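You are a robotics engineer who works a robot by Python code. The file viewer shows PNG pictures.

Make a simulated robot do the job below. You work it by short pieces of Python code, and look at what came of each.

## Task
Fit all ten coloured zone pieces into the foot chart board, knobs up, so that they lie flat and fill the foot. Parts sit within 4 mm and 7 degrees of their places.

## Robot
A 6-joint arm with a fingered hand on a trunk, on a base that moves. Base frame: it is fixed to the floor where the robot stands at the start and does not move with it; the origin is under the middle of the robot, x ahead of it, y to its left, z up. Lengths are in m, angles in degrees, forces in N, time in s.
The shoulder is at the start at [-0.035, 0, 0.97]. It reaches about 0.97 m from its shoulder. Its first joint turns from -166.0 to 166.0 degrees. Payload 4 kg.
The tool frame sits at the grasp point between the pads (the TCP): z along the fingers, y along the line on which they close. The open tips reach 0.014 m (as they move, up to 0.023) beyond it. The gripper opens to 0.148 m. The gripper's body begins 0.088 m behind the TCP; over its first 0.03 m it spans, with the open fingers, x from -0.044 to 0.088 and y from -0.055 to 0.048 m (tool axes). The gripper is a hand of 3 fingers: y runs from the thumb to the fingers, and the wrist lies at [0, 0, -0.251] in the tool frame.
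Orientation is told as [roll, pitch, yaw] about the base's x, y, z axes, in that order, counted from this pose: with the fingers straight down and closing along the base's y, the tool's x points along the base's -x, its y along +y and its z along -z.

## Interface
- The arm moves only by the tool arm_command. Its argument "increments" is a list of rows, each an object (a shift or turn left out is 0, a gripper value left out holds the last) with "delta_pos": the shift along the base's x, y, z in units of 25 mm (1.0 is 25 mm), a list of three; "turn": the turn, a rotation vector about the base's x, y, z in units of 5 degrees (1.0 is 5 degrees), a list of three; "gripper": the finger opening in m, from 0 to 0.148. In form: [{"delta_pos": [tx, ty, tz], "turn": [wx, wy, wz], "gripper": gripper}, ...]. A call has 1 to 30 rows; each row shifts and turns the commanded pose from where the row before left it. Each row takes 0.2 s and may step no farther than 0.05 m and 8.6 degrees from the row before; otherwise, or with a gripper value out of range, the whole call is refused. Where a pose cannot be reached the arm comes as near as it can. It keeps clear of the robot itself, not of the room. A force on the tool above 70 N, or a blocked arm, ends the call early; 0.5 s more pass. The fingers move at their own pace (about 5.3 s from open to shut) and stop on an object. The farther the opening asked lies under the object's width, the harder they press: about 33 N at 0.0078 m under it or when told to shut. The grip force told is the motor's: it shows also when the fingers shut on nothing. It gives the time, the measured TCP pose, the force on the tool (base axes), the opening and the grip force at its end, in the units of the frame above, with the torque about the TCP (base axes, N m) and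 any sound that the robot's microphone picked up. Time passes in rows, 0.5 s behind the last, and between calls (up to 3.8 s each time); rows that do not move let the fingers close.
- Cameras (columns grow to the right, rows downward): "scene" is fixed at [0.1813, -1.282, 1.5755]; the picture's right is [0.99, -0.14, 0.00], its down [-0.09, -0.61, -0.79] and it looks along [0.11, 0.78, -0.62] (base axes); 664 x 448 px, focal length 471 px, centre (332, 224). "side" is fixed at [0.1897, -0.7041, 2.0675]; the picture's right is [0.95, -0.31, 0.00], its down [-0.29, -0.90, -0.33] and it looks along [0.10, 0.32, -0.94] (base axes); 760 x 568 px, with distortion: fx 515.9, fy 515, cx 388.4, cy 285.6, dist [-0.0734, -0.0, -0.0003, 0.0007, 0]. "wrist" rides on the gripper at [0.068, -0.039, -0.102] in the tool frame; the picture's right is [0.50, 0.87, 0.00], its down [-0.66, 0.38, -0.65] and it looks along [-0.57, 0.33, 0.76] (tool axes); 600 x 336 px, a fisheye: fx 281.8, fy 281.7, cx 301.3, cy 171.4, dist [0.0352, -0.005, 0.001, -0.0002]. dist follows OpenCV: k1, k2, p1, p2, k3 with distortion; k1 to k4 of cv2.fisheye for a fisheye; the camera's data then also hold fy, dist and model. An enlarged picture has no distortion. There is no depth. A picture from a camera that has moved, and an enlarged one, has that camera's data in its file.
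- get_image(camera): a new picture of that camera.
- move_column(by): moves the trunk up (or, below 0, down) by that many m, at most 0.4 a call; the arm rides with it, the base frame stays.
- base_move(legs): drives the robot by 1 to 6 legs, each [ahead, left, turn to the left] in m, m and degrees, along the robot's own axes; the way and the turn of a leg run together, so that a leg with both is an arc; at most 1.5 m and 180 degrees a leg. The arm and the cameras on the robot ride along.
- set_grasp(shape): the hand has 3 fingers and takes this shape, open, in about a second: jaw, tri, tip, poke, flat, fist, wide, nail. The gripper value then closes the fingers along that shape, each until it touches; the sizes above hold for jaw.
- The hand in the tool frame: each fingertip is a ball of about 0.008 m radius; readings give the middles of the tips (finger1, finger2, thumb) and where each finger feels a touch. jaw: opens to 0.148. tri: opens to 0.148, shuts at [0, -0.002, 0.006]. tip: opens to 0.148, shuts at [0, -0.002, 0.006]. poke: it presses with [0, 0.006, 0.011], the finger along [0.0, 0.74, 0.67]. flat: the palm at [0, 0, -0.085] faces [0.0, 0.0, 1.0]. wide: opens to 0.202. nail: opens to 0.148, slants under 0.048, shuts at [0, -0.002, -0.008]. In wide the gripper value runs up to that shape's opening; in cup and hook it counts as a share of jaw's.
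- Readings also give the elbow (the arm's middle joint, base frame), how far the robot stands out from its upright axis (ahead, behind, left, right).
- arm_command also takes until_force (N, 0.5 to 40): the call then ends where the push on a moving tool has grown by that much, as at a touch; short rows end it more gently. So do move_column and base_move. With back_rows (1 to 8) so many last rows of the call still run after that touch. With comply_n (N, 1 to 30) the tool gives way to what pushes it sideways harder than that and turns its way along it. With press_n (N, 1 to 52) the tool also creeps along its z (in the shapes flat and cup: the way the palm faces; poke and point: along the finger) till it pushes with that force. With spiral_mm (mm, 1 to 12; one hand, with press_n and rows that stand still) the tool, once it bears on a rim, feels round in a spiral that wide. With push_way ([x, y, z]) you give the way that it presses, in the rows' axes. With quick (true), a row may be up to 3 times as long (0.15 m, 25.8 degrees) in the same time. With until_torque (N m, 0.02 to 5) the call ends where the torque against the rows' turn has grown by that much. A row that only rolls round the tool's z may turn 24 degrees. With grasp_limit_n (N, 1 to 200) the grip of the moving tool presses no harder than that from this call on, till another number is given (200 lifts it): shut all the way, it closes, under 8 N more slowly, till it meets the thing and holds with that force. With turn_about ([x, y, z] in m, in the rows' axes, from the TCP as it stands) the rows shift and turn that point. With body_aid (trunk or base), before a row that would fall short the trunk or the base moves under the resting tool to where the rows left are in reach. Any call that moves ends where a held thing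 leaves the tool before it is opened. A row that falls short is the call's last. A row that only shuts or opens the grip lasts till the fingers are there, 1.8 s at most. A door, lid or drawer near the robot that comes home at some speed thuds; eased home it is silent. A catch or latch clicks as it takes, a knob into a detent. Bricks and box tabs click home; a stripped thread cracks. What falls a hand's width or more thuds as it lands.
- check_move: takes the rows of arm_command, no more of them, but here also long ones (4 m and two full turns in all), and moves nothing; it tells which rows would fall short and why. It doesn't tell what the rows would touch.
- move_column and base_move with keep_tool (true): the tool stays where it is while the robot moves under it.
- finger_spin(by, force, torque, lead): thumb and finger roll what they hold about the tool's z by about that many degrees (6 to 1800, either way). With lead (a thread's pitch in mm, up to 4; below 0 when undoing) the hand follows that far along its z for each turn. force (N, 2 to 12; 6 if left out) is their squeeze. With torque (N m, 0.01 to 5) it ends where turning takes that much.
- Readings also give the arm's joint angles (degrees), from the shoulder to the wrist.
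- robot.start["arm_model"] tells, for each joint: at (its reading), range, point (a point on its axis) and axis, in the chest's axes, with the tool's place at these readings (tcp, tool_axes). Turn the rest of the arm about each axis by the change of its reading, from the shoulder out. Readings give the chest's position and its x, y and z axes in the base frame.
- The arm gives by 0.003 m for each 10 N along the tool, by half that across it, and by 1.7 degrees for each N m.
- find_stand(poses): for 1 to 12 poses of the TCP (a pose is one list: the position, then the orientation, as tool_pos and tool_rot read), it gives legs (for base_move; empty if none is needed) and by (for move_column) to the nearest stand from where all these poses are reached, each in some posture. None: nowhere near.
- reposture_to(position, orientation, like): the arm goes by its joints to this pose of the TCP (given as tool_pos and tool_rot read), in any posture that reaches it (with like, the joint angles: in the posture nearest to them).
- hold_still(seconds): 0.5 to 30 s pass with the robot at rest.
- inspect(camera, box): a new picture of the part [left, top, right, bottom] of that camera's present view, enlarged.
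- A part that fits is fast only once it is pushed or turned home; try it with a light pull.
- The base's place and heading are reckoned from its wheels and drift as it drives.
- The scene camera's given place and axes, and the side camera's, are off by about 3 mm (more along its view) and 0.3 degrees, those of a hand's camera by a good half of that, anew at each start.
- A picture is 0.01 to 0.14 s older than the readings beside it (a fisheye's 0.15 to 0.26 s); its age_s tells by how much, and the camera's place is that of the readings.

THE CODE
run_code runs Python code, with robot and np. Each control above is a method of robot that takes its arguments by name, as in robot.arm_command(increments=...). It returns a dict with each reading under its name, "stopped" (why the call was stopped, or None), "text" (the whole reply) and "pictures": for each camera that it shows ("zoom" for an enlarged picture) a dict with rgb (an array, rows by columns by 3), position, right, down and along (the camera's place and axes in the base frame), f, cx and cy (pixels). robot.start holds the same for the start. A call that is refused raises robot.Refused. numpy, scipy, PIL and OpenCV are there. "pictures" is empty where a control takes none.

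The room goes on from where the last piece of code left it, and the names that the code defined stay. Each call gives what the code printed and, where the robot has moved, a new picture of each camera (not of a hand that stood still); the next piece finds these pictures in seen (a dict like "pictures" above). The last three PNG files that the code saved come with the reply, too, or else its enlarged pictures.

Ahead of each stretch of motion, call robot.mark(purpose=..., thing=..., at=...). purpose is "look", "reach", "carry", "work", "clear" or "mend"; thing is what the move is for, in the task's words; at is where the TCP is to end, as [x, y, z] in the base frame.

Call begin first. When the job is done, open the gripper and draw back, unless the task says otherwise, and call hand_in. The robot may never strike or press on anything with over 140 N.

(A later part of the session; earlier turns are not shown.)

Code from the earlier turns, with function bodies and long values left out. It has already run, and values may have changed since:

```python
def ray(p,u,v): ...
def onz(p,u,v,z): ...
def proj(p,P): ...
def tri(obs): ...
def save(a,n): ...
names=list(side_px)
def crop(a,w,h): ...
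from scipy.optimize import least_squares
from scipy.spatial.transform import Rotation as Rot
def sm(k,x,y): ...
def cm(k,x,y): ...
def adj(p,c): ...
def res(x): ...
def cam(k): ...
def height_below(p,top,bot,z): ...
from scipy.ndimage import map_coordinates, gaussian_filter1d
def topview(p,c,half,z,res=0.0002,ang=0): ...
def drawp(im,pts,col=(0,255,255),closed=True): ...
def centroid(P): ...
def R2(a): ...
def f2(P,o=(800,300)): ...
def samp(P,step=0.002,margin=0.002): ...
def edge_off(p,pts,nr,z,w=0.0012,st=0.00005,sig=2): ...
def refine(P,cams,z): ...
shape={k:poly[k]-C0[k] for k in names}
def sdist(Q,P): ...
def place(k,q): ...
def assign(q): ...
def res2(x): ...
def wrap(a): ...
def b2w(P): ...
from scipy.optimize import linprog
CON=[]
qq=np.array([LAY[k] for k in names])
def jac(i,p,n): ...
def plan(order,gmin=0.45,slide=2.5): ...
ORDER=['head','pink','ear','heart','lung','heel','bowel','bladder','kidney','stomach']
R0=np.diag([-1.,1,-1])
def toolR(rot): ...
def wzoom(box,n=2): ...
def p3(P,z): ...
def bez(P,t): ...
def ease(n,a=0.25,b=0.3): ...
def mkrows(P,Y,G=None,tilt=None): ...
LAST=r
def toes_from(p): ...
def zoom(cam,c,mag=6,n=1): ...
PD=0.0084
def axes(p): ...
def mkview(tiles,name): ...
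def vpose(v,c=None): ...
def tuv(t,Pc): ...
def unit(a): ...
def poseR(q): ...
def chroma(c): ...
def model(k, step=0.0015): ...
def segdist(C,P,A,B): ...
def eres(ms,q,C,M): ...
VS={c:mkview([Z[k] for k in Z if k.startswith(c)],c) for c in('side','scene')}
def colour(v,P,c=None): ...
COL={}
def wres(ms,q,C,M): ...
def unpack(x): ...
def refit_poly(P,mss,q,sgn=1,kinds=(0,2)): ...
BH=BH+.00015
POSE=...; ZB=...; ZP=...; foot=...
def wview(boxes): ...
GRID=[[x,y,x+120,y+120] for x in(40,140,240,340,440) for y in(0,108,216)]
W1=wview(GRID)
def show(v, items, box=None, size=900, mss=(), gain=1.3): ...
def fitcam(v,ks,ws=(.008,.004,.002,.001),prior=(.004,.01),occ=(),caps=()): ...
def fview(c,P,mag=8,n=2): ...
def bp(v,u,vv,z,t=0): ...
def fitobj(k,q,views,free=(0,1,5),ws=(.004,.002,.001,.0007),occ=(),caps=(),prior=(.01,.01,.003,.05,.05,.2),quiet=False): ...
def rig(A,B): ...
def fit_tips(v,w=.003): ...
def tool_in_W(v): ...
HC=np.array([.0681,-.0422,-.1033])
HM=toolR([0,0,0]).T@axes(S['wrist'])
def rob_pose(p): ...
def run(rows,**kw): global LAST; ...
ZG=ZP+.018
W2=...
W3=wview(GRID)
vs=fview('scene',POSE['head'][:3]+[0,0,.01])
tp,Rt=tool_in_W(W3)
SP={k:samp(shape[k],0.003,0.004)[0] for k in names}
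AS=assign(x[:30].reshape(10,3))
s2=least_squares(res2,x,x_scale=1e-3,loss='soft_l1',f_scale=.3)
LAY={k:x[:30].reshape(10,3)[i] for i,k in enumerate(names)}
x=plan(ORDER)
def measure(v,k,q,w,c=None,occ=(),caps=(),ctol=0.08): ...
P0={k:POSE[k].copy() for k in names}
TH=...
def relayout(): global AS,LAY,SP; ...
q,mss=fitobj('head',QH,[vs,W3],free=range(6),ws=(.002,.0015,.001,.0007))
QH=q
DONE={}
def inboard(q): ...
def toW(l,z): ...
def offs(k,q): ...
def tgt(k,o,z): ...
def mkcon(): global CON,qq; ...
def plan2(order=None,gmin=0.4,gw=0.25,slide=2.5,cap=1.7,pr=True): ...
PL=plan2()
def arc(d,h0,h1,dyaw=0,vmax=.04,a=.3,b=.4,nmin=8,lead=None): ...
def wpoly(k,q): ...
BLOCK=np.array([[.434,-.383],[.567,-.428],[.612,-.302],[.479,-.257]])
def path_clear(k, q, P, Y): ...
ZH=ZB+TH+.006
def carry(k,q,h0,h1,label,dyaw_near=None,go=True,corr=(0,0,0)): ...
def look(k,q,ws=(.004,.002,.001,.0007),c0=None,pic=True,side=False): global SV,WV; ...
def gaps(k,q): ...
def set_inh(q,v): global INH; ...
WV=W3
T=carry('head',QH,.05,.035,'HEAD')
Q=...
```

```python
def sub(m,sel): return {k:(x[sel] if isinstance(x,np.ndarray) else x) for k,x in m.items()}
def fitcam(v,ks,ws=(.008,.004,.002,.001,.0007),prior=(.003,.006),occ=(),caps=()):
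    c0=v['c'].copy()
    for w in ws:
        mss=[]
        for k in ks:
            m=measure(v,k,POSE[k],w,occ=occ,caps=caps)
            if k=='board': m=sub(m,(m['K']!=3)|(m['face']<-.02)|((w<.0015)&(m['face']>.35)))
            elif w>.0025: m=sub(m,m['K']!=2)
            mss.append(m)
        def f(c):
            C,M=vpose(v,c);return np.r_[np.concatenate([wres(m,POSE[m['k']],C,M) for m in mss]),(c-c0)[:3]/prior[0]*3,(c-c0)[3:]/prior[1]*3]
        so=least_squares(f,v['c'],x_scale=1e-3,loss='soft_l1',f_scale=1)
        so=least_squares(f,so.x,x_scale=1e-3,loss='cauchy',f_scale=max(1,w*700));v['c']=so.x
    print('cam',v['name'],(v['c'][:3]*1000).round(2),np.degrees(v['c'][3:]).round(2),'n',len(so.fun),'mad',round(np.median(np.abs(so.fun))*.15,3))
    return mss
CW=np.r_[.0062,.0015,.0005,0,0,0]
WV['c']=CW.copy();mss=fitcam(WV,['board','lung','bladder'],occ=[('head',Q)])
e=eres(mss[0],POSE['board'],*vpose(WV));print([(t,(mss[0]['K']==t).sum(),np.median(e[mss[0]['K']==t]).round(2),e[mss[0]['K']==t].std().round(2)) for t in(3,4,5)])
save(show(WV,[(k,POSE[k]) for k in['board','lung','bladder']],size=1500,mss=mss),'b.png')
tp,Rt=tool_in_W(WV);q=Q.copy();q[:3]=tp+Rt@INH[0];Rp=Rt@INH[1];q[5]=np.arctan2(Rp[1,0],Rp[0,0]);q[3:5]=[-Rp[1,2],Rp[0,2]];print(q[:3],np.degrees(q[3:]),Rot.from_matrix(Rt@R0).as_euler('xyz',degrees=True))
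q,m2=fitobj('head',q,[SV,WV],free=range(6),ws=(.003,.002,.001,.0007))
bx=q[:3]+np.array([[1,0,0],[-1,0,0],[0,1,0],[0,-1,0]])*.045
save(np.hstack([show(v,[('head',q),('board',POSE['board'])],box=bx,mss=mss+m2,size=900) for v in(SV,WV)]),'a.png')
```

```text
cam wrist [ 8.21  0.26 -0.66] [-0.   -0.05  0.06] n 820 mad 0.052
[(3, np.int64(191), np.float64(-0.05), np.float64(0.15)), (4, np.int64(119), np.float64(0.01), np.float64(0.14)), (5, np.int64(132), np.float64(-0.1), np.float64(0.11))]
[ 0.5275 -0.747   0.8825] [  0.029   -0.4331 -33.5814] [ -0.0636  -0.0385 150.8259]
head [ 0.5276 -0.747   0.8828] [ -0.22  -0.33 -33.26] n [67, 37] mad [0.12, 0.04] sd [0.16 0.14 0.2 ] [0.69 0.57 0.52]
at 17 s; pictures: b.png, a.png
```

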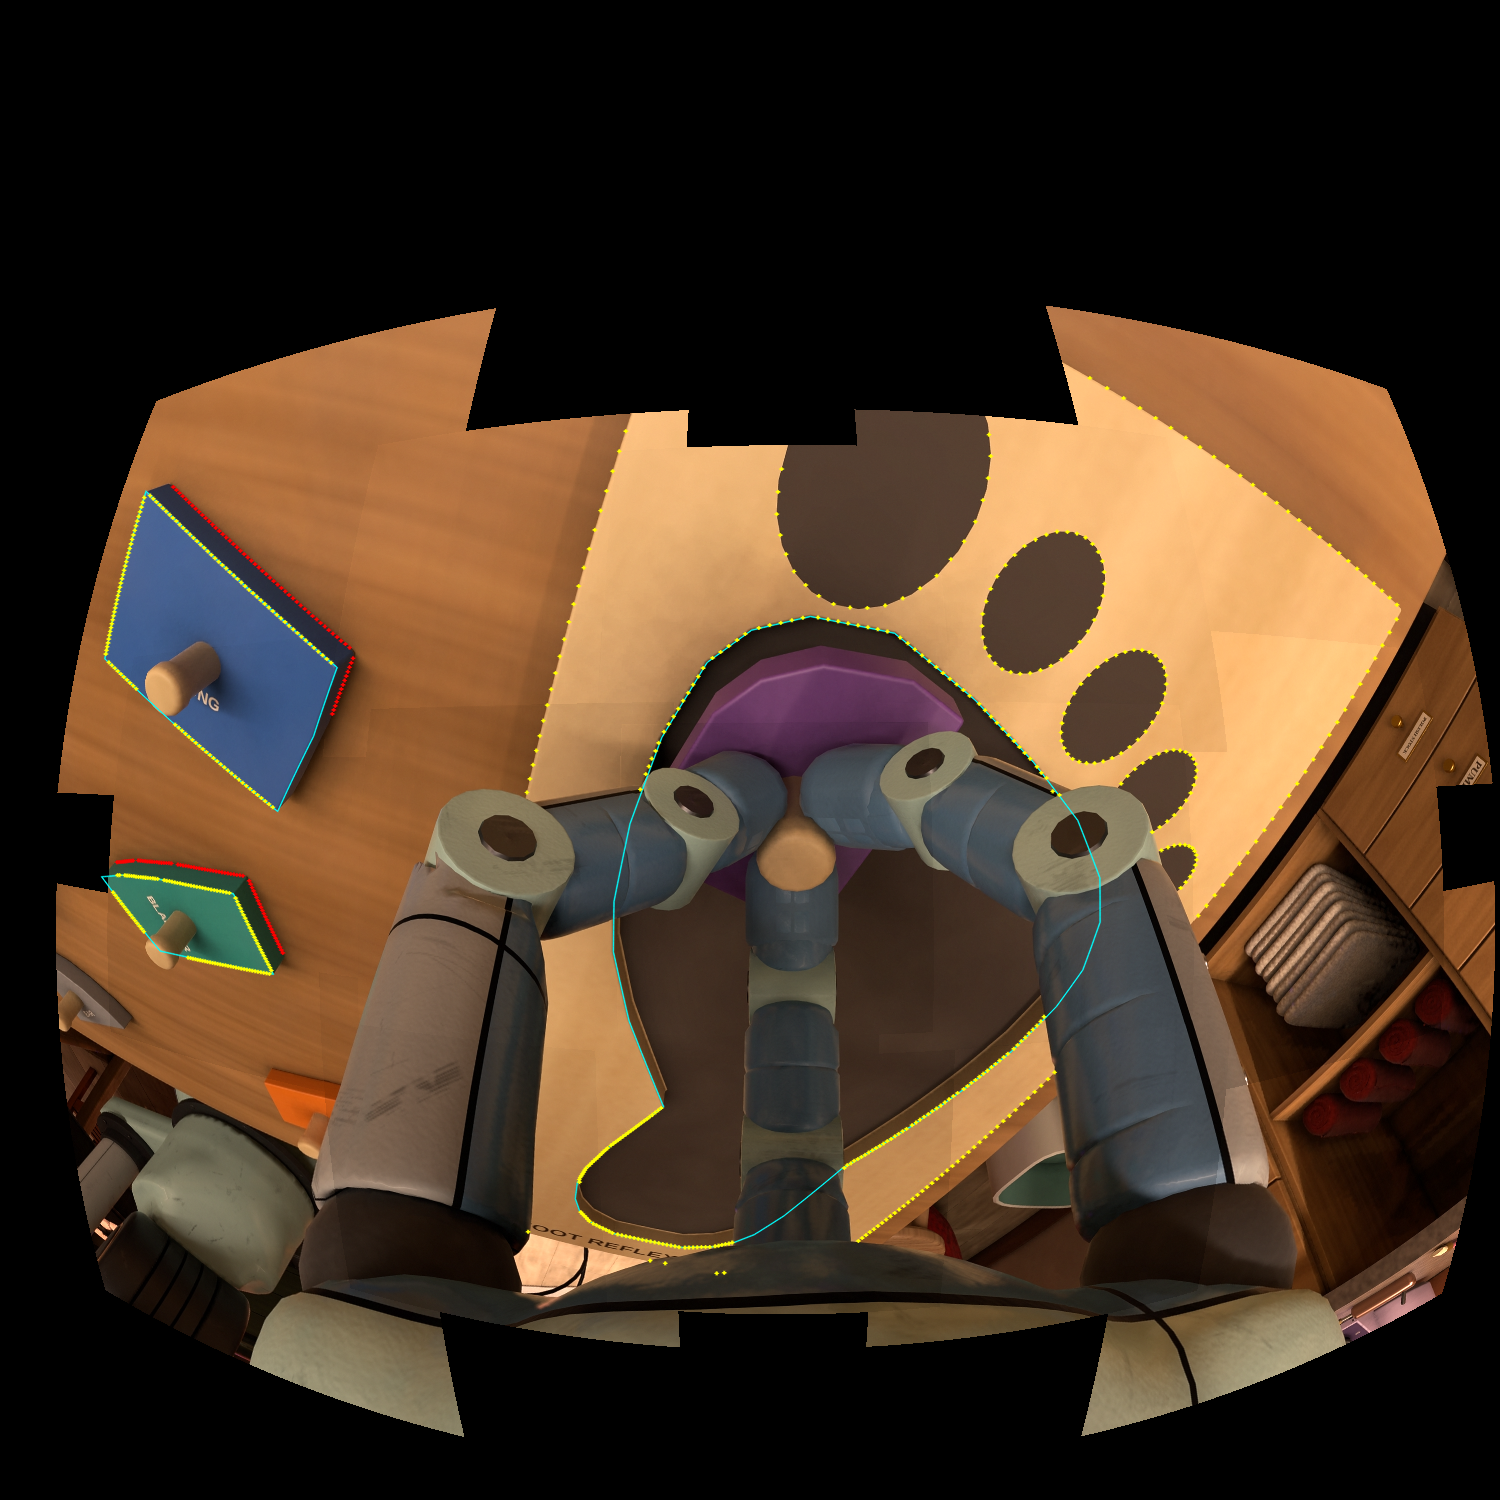

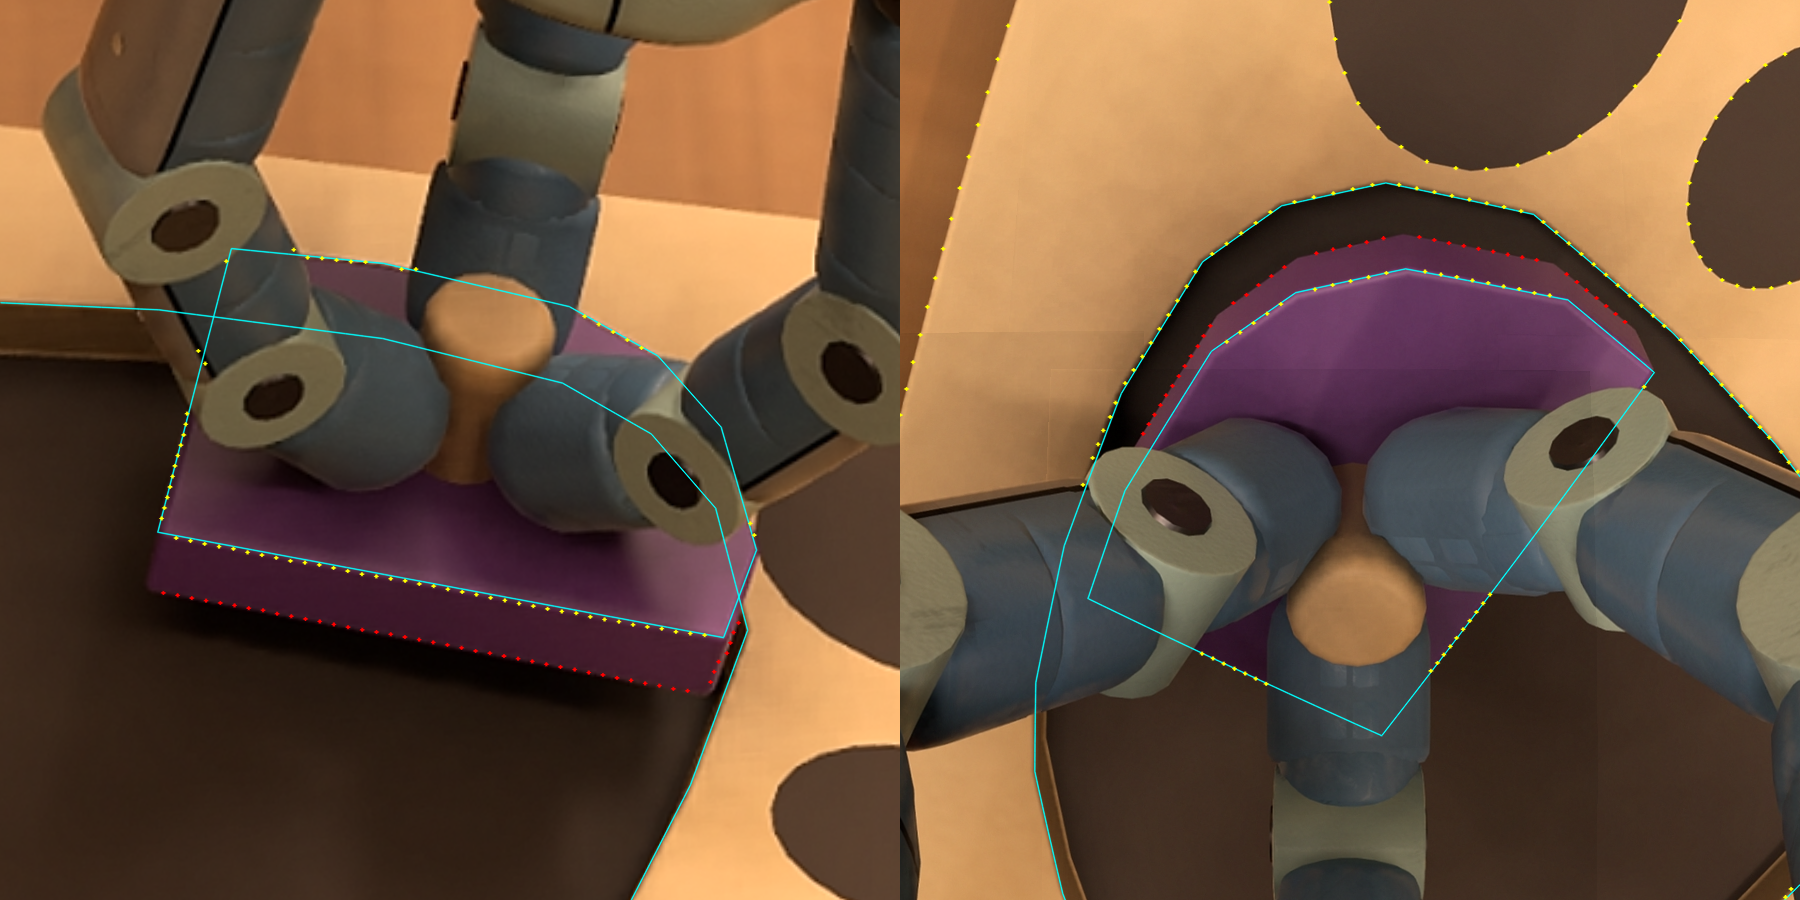

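```python
ZF=ZB-PD+TH
def look(k,q,ws=(.003,.002,.001,.0007),far=False,pic=True,side=False,held=True):
    global WV,SV
    occ=[(m,POSE[m]) for m in DONE]+[('board',POSE['board'])]
    c=np.r_[WV['c'][:3],0,0,0] if not far else CW.copy()
    WV=wview(GRID);WV['c']=c
    ks=['board']+[m for m in names if m!=k and m not in DONE and np.linalg.norm(POSE[m][:2]-q[:2])<.3]
    m1=fitcam(WV,ks,ws=(.008,.004,.002,.001,.0007) if far else (.004,.002,.001,.0007),occ=occ+[(k,q)])
    tp,Rt=tool_in_W(WV);q=q.copy();qe=q.copy()
    if held:
        q[:3]=tp+Rt@INH[0];Rp=Rt@INH[1];q[5]=np.arctan2(Rp[1,0],Rp[0,0]);q[3:5]=[-Rp[1,2],Rp[0,2]]
    SV=fview('scene',q[:3],mag=7,n=3);views=[SV,WV]+([fview('side',q[:3],n=3)] if side else [])
    qp=q.copy();q,mss=fitobj(k,q,views,free=range(6),ws=ws,occ=occ,prior=(.003,.003,.002,.02,.02,.1))
    print('  vs carried-along guess',((q-qp)[:3]*1000).round(2),np.degrees(q-qp)[3:].round(2),' tool',tp,Rot.from_matrix(Rt@R0).as_euler('xyz',degrees=True).round(2))
    print('  vs aim',((q-qe)[:3]*1000).round(2),round(wrap(np.degrees(q-qe)[5]),2))
    print('  offset from nominal',offs(k,q).round(2),'over floor',round((q[2]-ZF)*1000,2),'gaps',gaps(k,q))
    LOG.append(dict(k=k,tp=tp,Rt=Rt,r=WV['r'],c=WV['c'].copy(),cmd=CUM.copy()))
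    if pic:
        bx=q[:3]+np.array([[1,0,0],[-1,0,0],[0,1,0],[0,-1,0]])*.052
        save(np.hstack([show(v,[(k,q),('board',POSE['board'])],box=bx,mss=mss+m1,size=750) for v in views[:2]]),'a.png')
    return q
LOG=[];CUM=np.zeros(4)
def run(rows,**kw):
    global LAST,CUM
    r=robot.arm_command(increments=rows,**kw);LAST=r
    for w in rows: CUM=CUM+np.r_[np.array(w.get('delta_pos',[0,0,0]))*.025,w.get('turn',[0,0,0])[2]*5]
    keep=[l for l in r['text'].split('\n') if not l.startswith(('elbow','stands','chest axes','trunk','robot x','joints allow','shape','fingertips'))]
    print(' | '.join(keep));return r
Q=q;print(offs('head',Q),gaps('head',Q),Q[2]-ZF)
def lower(k,q,o_drop,o_end,zend,n=6):
    # line up over the first part of the way down, slide home once inside the pocket
    A=tgt(k,o_drop,0);B=tgt(k,o_end,0);zs=q[2]+(zend-q[2])*np.r_[0,ease(n,.3,.4)]
    z1=ZB+TH+.0025;z2=ZB+TH-.002;P=[];Y=[]
    for z in zs:
        a=np.clip((q[2]-z)/max(q[2]-z1,1e-4),0,1);b=np.clip((z2-z)/(z2-zend),0,1)
        P.append(np.r_[(A-q)[:2]*a+(B-A)[:2]*b,z-q[2]]);Y.append(wrap(np.degrees(A[5]-q[5]))*a+np.degrees(B[5]-A[5])*b)
    B[2]=zend;B[3:5]=q[3:5];return mkrows(np.array(P),Y),B
rows,T=lower('head',Q,[-1.9,-2.2,0],[-.8,-.6,0],ZF+.003)
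run(rows);Q=look('head',T)
```

```text
[-1.9656 -2.9188  0.564 ] {'wall': 1.59} 0.014692916994241911
t: 18.2 | tool_pos: [0.524, -0.7437, 0.8875] | tool_rot: [0.0, -0.1, 150.1] | wrist_force: [0.3, 0.1, -0.9] | moment: [0.01, 0.01, 0.02] | gripper_width: 0.0104 | grasp_force: 15.5 | touch: [[0.0055, 0.0032, 0.0046], [-0.0046, 0.0045, 0.0056], [0.001, -0.0053, 0.0046]] | joint angles: [50.3, 34.7, 0.0, 67.0, 9.6, 70.8, 67.2] | chest position: [0.0705, -0.2904, 0.9755]
cam wrist [8.5  0.97 1.72] [0.02 0.02 0.1 ] n 783 mad 0.052
head [ 0.5296 -0.7453  0.8717] [  0.04  -0.25 -33.79] n [66, 39] mad [0.08, 0.06] sd [0.16 0.18 0.21] [0.65 0.57 0.58]
  vs carried-along guess [-0.11 -0.27 -0.2 ] [0.06 0.17 0.25]  tool [ 0.5301 -0.7444  0.8884] [ -0.02  -0.03 150.37]
  vs aim [ 0.01 -0.08  0.55] 0.03
  offset from nominal [-0.76 -0.67  0.03] over floor 3.55 gaps {'wall': 1.12}
at 18 s; pictures: scene, wrist, side, a.png
```

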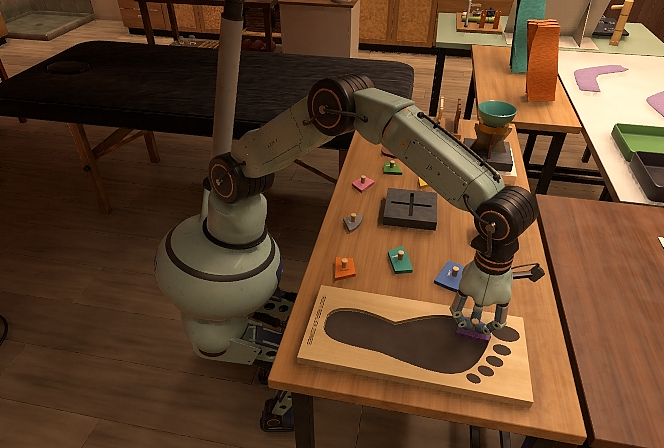

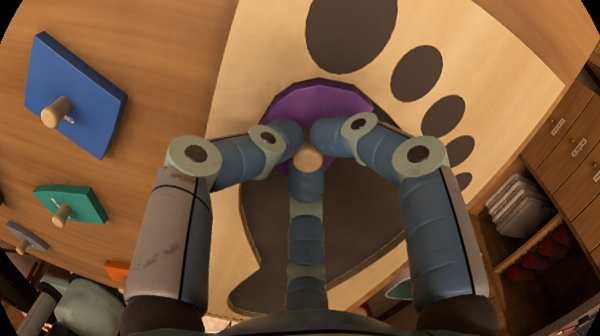

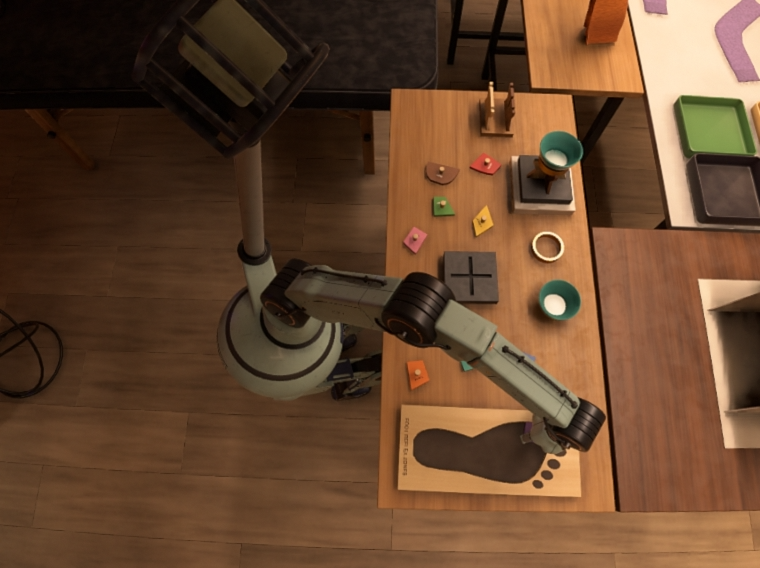

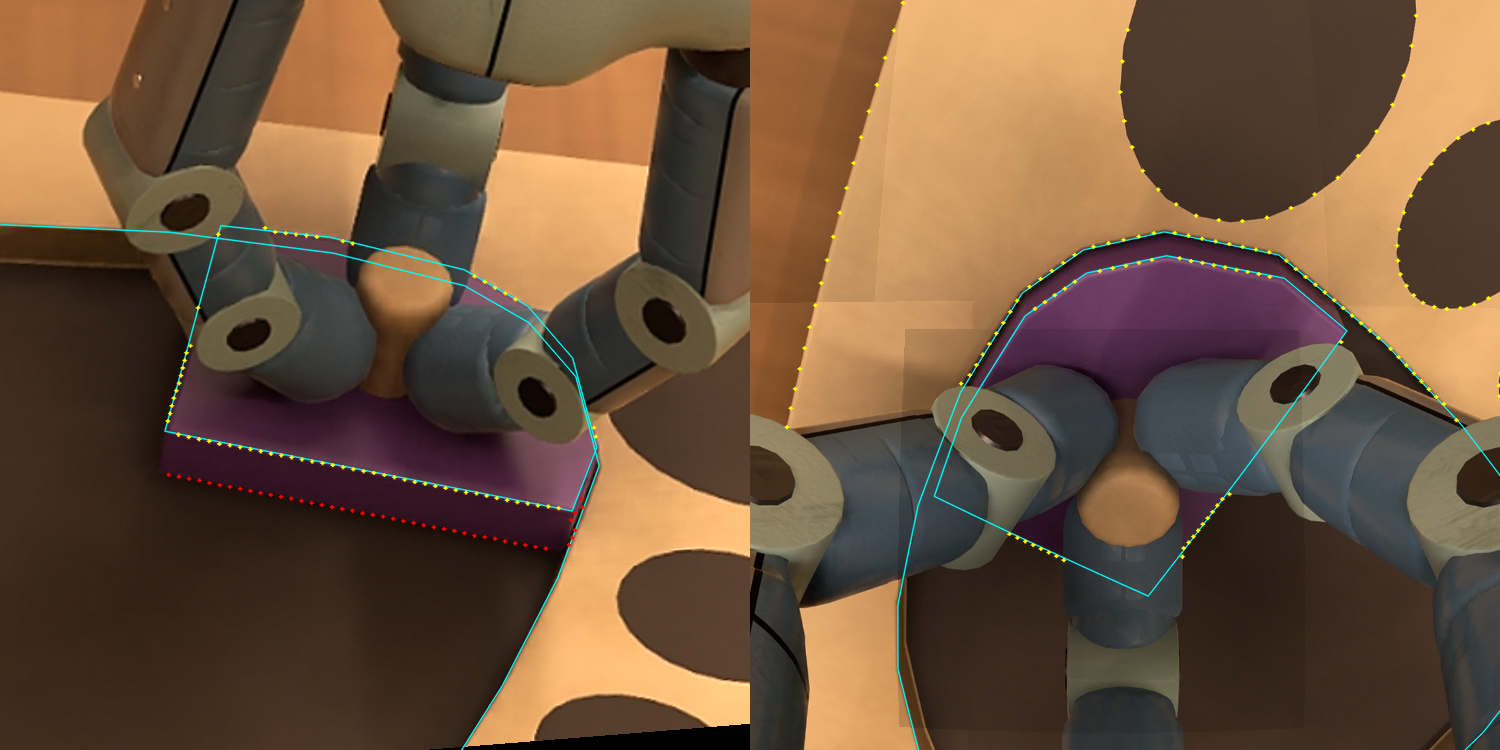

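```python
def nudge(k,q,o,z,n=3):
    B=tgt(k,o,z);s=np.r_[0,ease(n,.2,.5)];d=B[:3]-q[:3];sh=np.minimum(1,s*1.3)
    B[3:5]=q[3:5];return mkrows(np.c_[np.outer(sh,d[:2]),s*d[2]],sh*wrap(np.degrees(B[5]-q[5]))),B
rows,T=nudge('head',Q,PL['head']['fin'],ZF-.0002)
r=run(rows);Q=look('head',T)
if abs(Q[2]-ZF)<.001 and np.linalg.norm(r['wrist_force'])<8:
    robot.mark(purpose='clear',thing='HEAD zone piece',at=[float(a) for a in np.array(r['tool_pos'])+[0,0,.03]])
    run([dict(gripper=.023)]);Q=look('head',Q,held=False)
```

```text
t: 18.9 | tool_pos: [0.5248, -0.7424, 0.8864] | tool_rot: [0.0, 0.0, 150.1] | wrist_force: [-0.5, 0.4, 4.5] | moment: [0.02, -0.01, -0.03] | gripper_width: 0.0104 | grasp_force: 14.7 | touch: [[0.0047, 0.003, 0.0055], [-0.0045, 0.0037, 0.0054], [0.0, -0.0061, 0.0052]] | joint angles: [50.2, 34.8, 0.0, 67.3, 9.6, 70.4, 67.3] | chest position: [0.0702, -0.2903, 0.9756]
cam wrist [ 8.66  0.37 -0.11] [0.15 0.01 0.13] n 723 mad 0.058
head [ 0.5303 -0.7443  0.8687] [ -0.12   0.09 -34.06] n [67, 37] mad [0.08, 0.04] sd [0.16 0.15 0.15] [0.44 0.48 0.47]
  vs carried-along guess [-0.45 -0.02  0.3 ] [-0.06  0.53 -0.02]  tool [ 0.5312 -0.7437  0.8849] [  0.01   0.01 150.37]
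  vs aim [-0.43  0.36  0.7 ] -0.23
  offset from nominal [-0.39  0.49 -0.23] over floor 0.5 gaps {'wall': 0.04}
t: 20.6 | tool_pos: [0.5246, -0.7424, 0.8869] | tool_rot: [0.0, -0.1, 150.1] | wrist_force: [0.3, 0.5, -0.2] | mean force: [0.01, -0.53, 1.13] | moment: [-0.02, 0.02, 0.0] | gripper_width: 0.0229 | grasp_force: 0.0 | joint angles: [50.2, 34.8, 0.0, 67.2, 9.6, 70.6, 67.3] | chest position: [0.0704, -0.2903, 0.9755]
cam wrist [8.59 0.55 0.25] [ 0.08 -0.08  0.12] n 720 mad 0.052
head [ 0.5304 -0.7444  0.8687] [  0.02   0.13 -34.07] n [63, 48] mad [0.08, 0.02] sd [0.13 0.14 0.13] [0.39 0.4  0.4 ]
  vs carried-along guess [ 0.04 -0.06  0.06] [ 0.14  0.04 -0.01]  tool [ 0.5311 -0.7435  0.8855] [ -0.01   0.02 150.35]
  vs aim [ 0.04 -0.06  0.06] -0.01
  offset from nominal [-0.33  0.45 -0.25] over floor 0.56 gaps {'wall': 0.08}
at 21 s; pictures: scene, wrist, side, a.png
```

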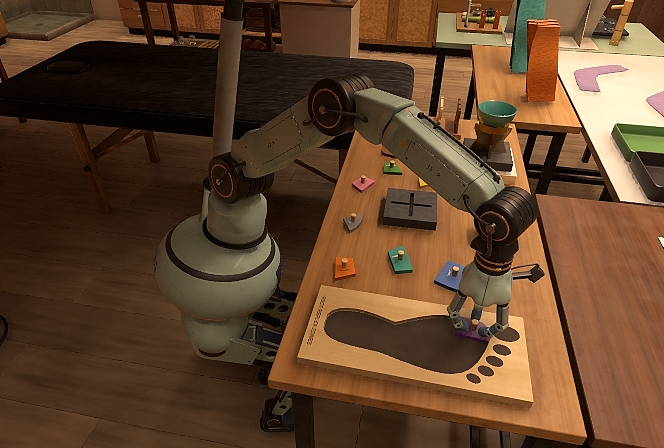

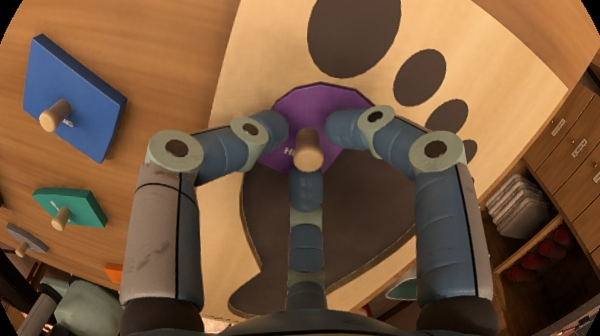

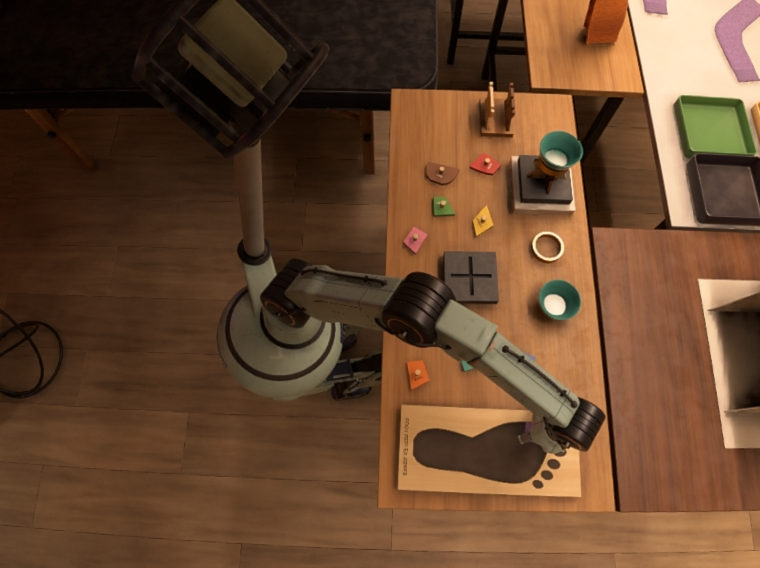

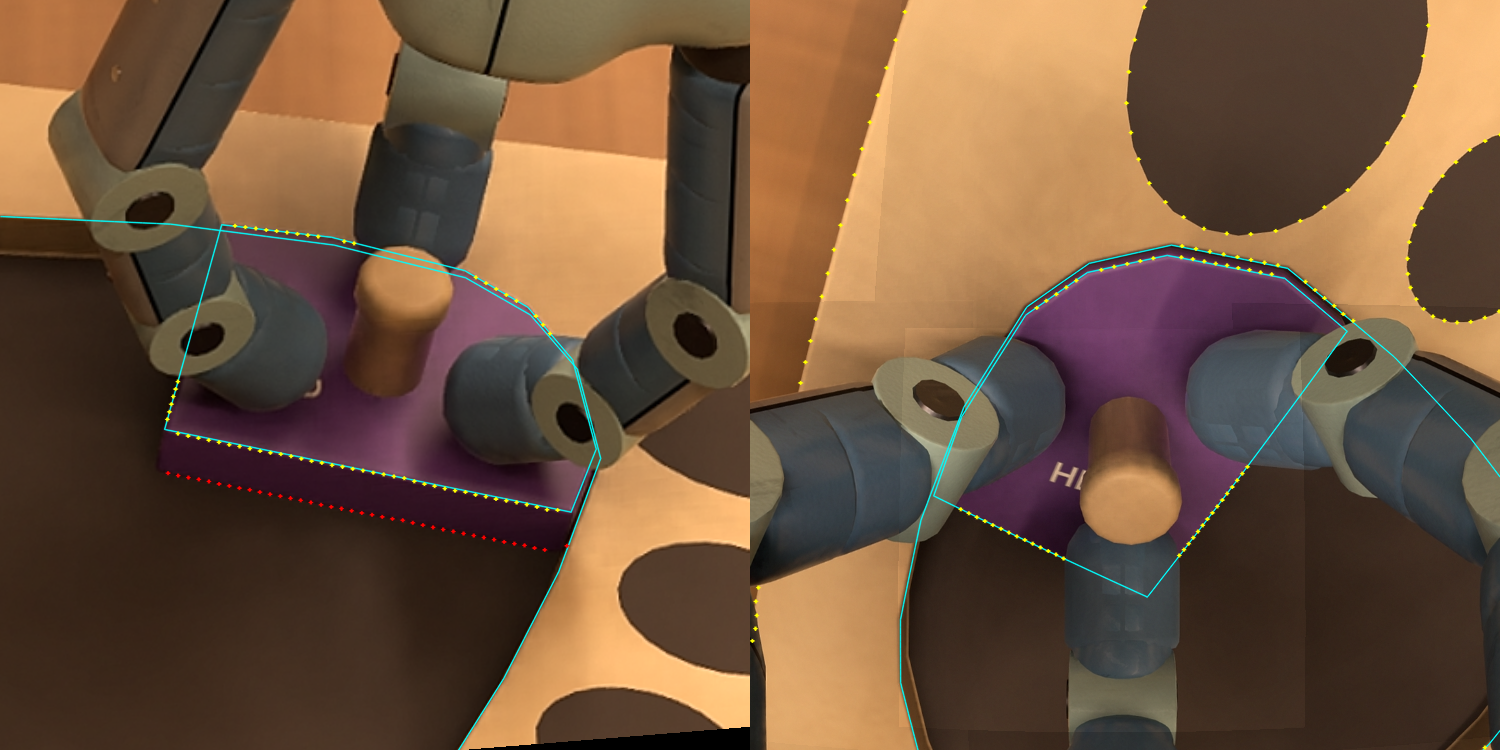

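```python
ZF=0.8687;DONE['head']=1;POSE['head']=Q.copy();POSE['head'][3:5]=0
LABEL={k:k.upper() for k in names};LABEL['pink']='EYE'
YAW=-209.65;ZPRE=ZP+.048
def yaw_now():
    global YAW
    tp,Rt=tool_in_W(WV);y=Rot.from_matrix(Rt@R0).as_euler('xyz',degrees=True)[2]
    j=LAST['joint angles'];est=-j[0]-j[6]-90;YAW=est+wrap(y-est);return tp,YAW
def reach(k,yaw,h0=.075,h1=.04):
    q,_=fitobj(k,POSE[k],[fview('scene',POSE[k][:3],n=1),fview('side',POSE[k][:3],n=1)],ws=(.002,.001));print('  shift since start',((q-POSE[k])[:2]*1000).round(2))
    tp,y=yaw_now();d=np.r_[POSE[k][:2],ZPRE]-tp;P,Y=arc(d,h0,h1,yaw-y,a=.3,b=.35)
    print('reach',d,round(yaw-y,1),len(P)-1,'first rows',(P[1:6]*1000).round(0).tolist())
    rows=mkrows(P,Y,[.028 if p[2]>.03 or i>5 else None for i,p in enumerate(P[:-1])]);ck=robot.check_move(increments=rows)['text']
    if not ck.startswith('every'): print('NOT RUN',ck);return False
    robot.mark(purpose='reach',thing=LABEL[k]+' zone piece',at=[float(a) for a in LAST['tool_pos']+d-[0,0,.03]])
    run(rows);return True
def prelook(k):
    global WV,SV
    SV=fview('scene',POSE[k][:3],mag=7);q,m2=fitobj(k,POSE[k],[SV],ws=(.002,.001));print('  shift',((q-POSE[k])[:2]*1000).round(2))
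    WV=wview(GRID);WV['c']=CW.copy()
    ks=[m for m in names if m not in DONE and np.linalg.norm(POSE[m][:2]-POSE[k][:2])<.3]+(['board'] if POSE[k][1]<-.3 else [])
    m1=fitcam(WV,ks,ws=(.008,.006,.004,.002,.001,.0007),prior=(.004,.002));tp,y=yaw_now();print('  tool-knob',((tp-POSE[k][:3])*1000).round(2),round(y,2))
    bx=POSE[k][:3]+np.array([[1,0,0],[-1,0,0],[0,1,0],[0,-1,0]])*.06
    save(np.hstack([show(v,[(k,POSE[k])],box=bx,mss=m1+m2,size=600) for v in(SV,WV)]),'a.png')
def survey(fn='b.png',upd=True):
    global BV
    pts=[toW(np.array([u,0,0]),ZB)[:3] for u in(-.14,-.045,.05,.14)]
    BV=[fview('scene',pts,mag=5.5,n=2),fview('side',pts,mag=6,n=2)];occ=[(m,POSE[m]) for m in DONE]
    b,mb=fitobj('board',POSE['board'],BV,ws=(.002,.001,.0007),occ=occ,quiet=True);print('board shift',((b-POSE['board'])[:2]*1000).round(2),np.degrees(b-POSE['board'])[5].round(3),[len(m['K']) for m in mb])
    occ.append(('board',POSE['board']));ms=[]
    for k in DONE:
        q,m=fitobj(k,POSE[k],BV,ws=(.001,.0007),occ=occ,quiet=True);ms+=m
        q6,_=fitobj(k,q,BV,free=range(6),ws=(.0007,),occ=occ,quiet=True)
        print(' ',k,'offset',offs(k,q).round(2),'was',offs(k,POSE[k]).round(2),'n',[len(x['K']) for x in m],'z',round((q6[2]-ZF)*1000,2),'tilt',np.degrees(q6[3:5]).round(1))
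        if upd and min(len(x['K']) for x in m)>25: POSE[k]=q
    save(np.vstack([crop(show(v,[(k,POSE[k]) for k in DONE]+[('board',POSE['board'])],box=p3(b2w(foot),ZB),mss=ms,size=1400),1400,620) for v in BV]),fn)
if reach('pink',-163): prelook('pink');survey()
```

```text
pink [ 0.4256 -0.2005  0.857 ] [ 0.    0.   -0.03] n [102, 74] mad [0.06, 0.03] sd [0.07 0.07 0.  ] [0.   0.   0.21]
  shift since start [-0.08  0.  ]
reach [-0.1054  0.5431  0.0195] 46.6 24 first rows [[-0.0, 0.0, 2.0], [-0.0, 0.0, 9.0], [-0.0, 1.0, 19.0], [-1.0, 8.0, 33.0], [-5.0, 25.0, 46.0]]
t: 25.8 | tool_pos: [0.4198, -0.2001, 0.9044] | tool_rot: [0.1, -0.1, -163.5] | wrist_force: [-0.4, -0.8, -0.4] | moment: [0.0, -0.03, 0.03] | gripper_width: 0.0276 | grasp_force: 0.0 | joint angles: [-18.1, -11.1, 0.0, 129.0, -4.9, 50.9, 94.6] | chest position: [0.0704, -0.2904, 0.9755]
pink [ 0.4257 -0.2006  0.857 ] [ 0.    0.   -0.16] n [103] mad [0.04] sd [0.13 0.13 0.  ] [0.   0.   0.42]
  shift [ 0.05 -0.16]
cam wrist [5.44 3.43 2.2 ] [0.02 0.02 0.05] n 282 mad 0.039
  tool-knob [-1.47  1.52 46.48] -163.34
board shift [-0.    0.05] -0.009 [724, 779]
  head offset [-0.4   0.49 -0.28] was [-0.33  0.45 -0.25] n [135, 88] z 0.14 tilt [-0.2 -0.1]
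at 26 s; pictures: scene, wrist, side, a.png, b.png
```

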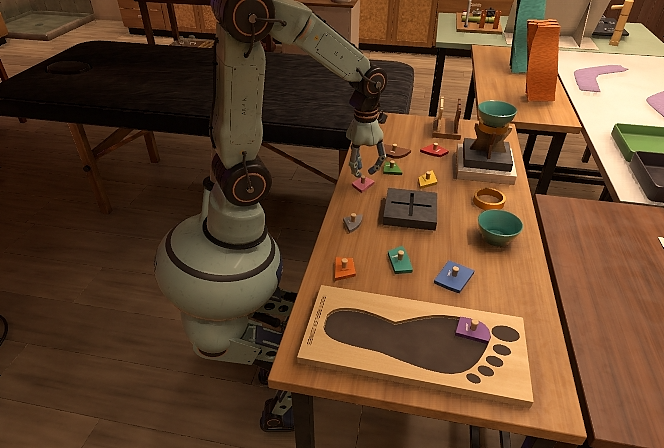

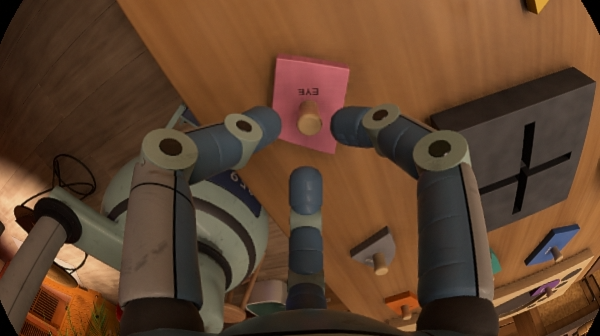

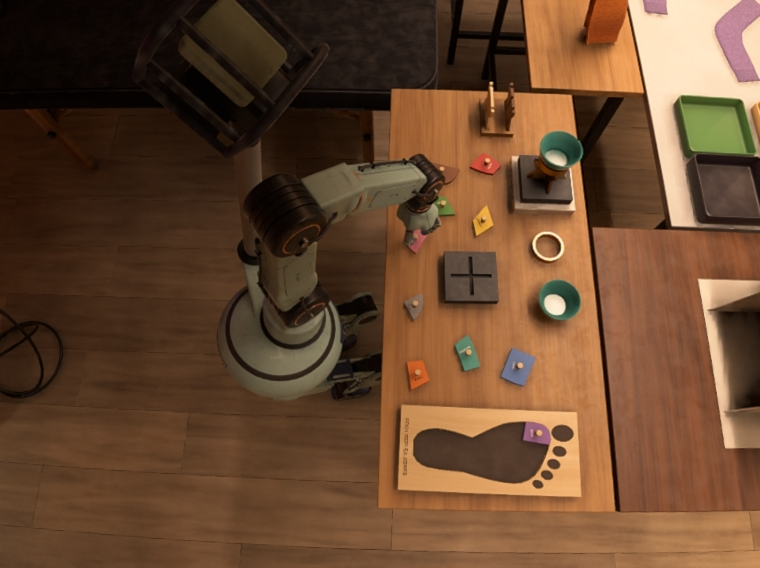

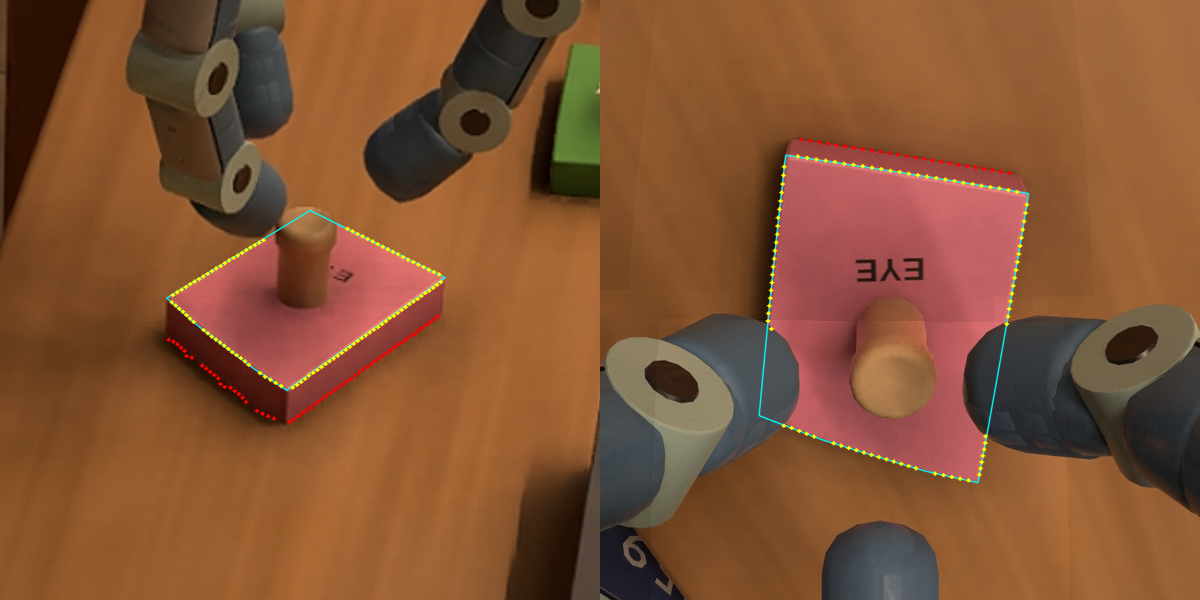

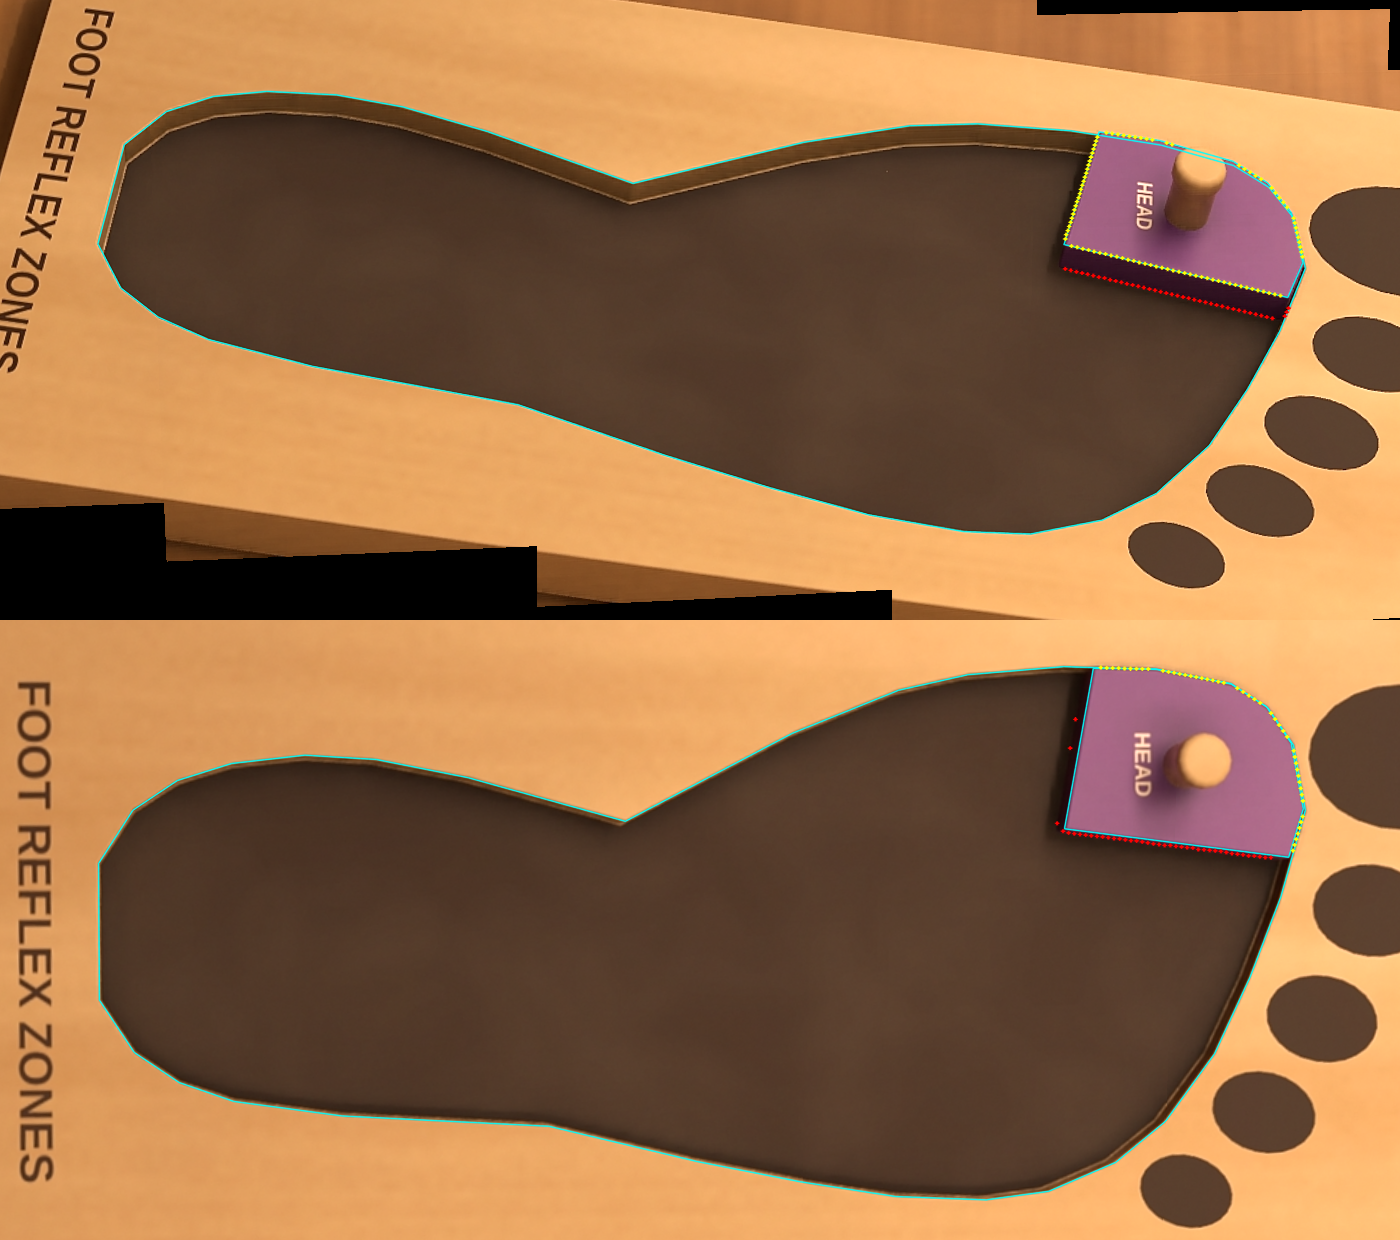

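```python
def grasp(k):
    global WV,SV
    tp,Rt=tool_in_W(WV);d=np.r_[POSE[k][:2],ZG]-Rt@[0,.0005,0]-tp
    s=np.r_[0,ease(6,.3,.5)];P=np.c_[np.outer(np.minimum(1,s*2.5),d[:2]),s*d[2]]
    r=run(mkrows(P,np.zeros(7))+[dict(gripper=.004)],grasp_limit_n=15)
    c=np.r_[WV['c'][:3],0,0,0];WV=wview(GRID);WV['c']=c
    ks=[m for m in names if m!=k and m not in DONE and np.linalg.norm(POSE[m][:2]-POSE[k][:2])<.35]+(['board'] if POSE[k][1]<-.3 else [])
    # camera from the commanded step, then the piece in both views
    C=tp+d+Rt@HC;M=Rt@HM;WV['c']=np.r_[C-WV['C0'],Rot.from_matrix(M@WV['M0'].T).as_rotvec()]
    SV=fview('scene',POSE[k][:3],mag=8,n=3);q=POSE[k]+[0,0,.001,0,0,0]
    q,mss=fitobj(k,q,[SV,WV],free=(0,1,5),ws=(.004,.003,.002),quiet=True)
    q,mss=joint(k,q)
    print('  grasp moved it',((q-POSE[k])[:3]*1000).round(2),np.degrees(q-POSE[k])[3:].round(2));set_inh(q,WV)
    bx=q[:3]+np.array([[1,0,0],[-1,0,0],[0,1,0],[0,-1,0]])*.05
    save(np.hstack([show(v,[(k,q)],box=bx,mss=mss,size=600) for v in(SV,WV)]),'b.png');return q
def joint(k,q,ws=(.002,.0015,.001,.0007),occ=()):
    c0=WV['c'].copy();q0=q.copy()
    for w in ws:
        mss=[measure(v,k,q,w,occ=occ) for v in(SV,WV)]
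        def f(x):
            return np.r_[wres(mss[0],x[:6],*vpose(SV)),wres(mss[1],x[:6],*vpose(WV,np.r_[x[6:],c0[3:]])),(x[6:]-c0[:3])/.0007*3,(x[:6]-q0)/[.003,.003,.001,.02,.02,.1]*3]
        so=least_squares(f,np.r_[q,WV['c'][:3]],x_scale=[1e-3]*3+[.02]*3+[1e-3]*3,loss='cauchy',f_scale=max(1,w*1000));q=so.x[:6];WV['c'][:3]=so.x[6:]
    print('  joint n',[len(m['K']) for m in mss],'mad',round(np.median(np.abs(so.fun))*.15,3),'cam adj',((WV['c']-c0)[:3]*1000).round(2))
    return q,mss
PL=plan2()
QH=grasp('pink')
```

```text
pink final [ 0.67  1.   -0.  ] drop [-1.29 -0.07 -0.  ] clear 1.7
ear final [ 0.52  0.23 -0.  ] drop [-1.98  0.9  -0.  ] clear 1.7
heart final [ 0.24  0.35 -0.  ] drop [-1.49 -1.78 -0.  ] clear 1.7
lung final [ 1.34  0.48 -0.  ] drop [ 0.05  0.48 -0.  ] clear 1.06
heel final [ 0.87 -0.45 -0.  ] drop [ 3.37 -0.03 -0.  ] clear 1.0
bowel final [ 0.09 -0.33 -0.  ] drop [ 1.22  1.06 -0.  ] clear 1.7
bladder final [ 0.09 -0.33 -0.  ] drop [ 0.73 -0.64 -0.  ] clear 1.0
kidney final [ 0.91 -0.54 -0.  ] drop [ 0.91  0.89 -0.  ] clear 1.65
stomach final [ 0.04 -0.68 -0.  ] drop [ 0.04 -0.68 -0.  ] clear 1.2
t: 28.6 | tool_pos: [0.4216, -0.2004, 0.8749] | tool_rot: [0.1, 0.0, -163.5] | wrist_force: [0.6, 0.4, -0.4] | moment: [-0.03, 0.02, -0.02] | gripper_width: 0.0094 | grasp_force: 10.3 | touch: [[0.0049, 0.0027, 0.0046], [-0.0064, 0.0051, 0.0058], [-0.0002, -0.0054, 0.0063]] | joint angles: [-17.5, -8.0, 0.0, 131.1, -5.2, 45.6, 94.5] | chest position: [0.0704, -0.2904, 0.9755]
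  joint n [128, 97] mad 0.043 cam adj [ 0.71 -0.04 -0.97]
  grasp moved it [ 0.36 -0.89  0.99] [-0.36 -0.94  0.96]
in hand [-0.56  1.18 16.03]
at 29 s; pictures: scene, wrist, side, b.png
```

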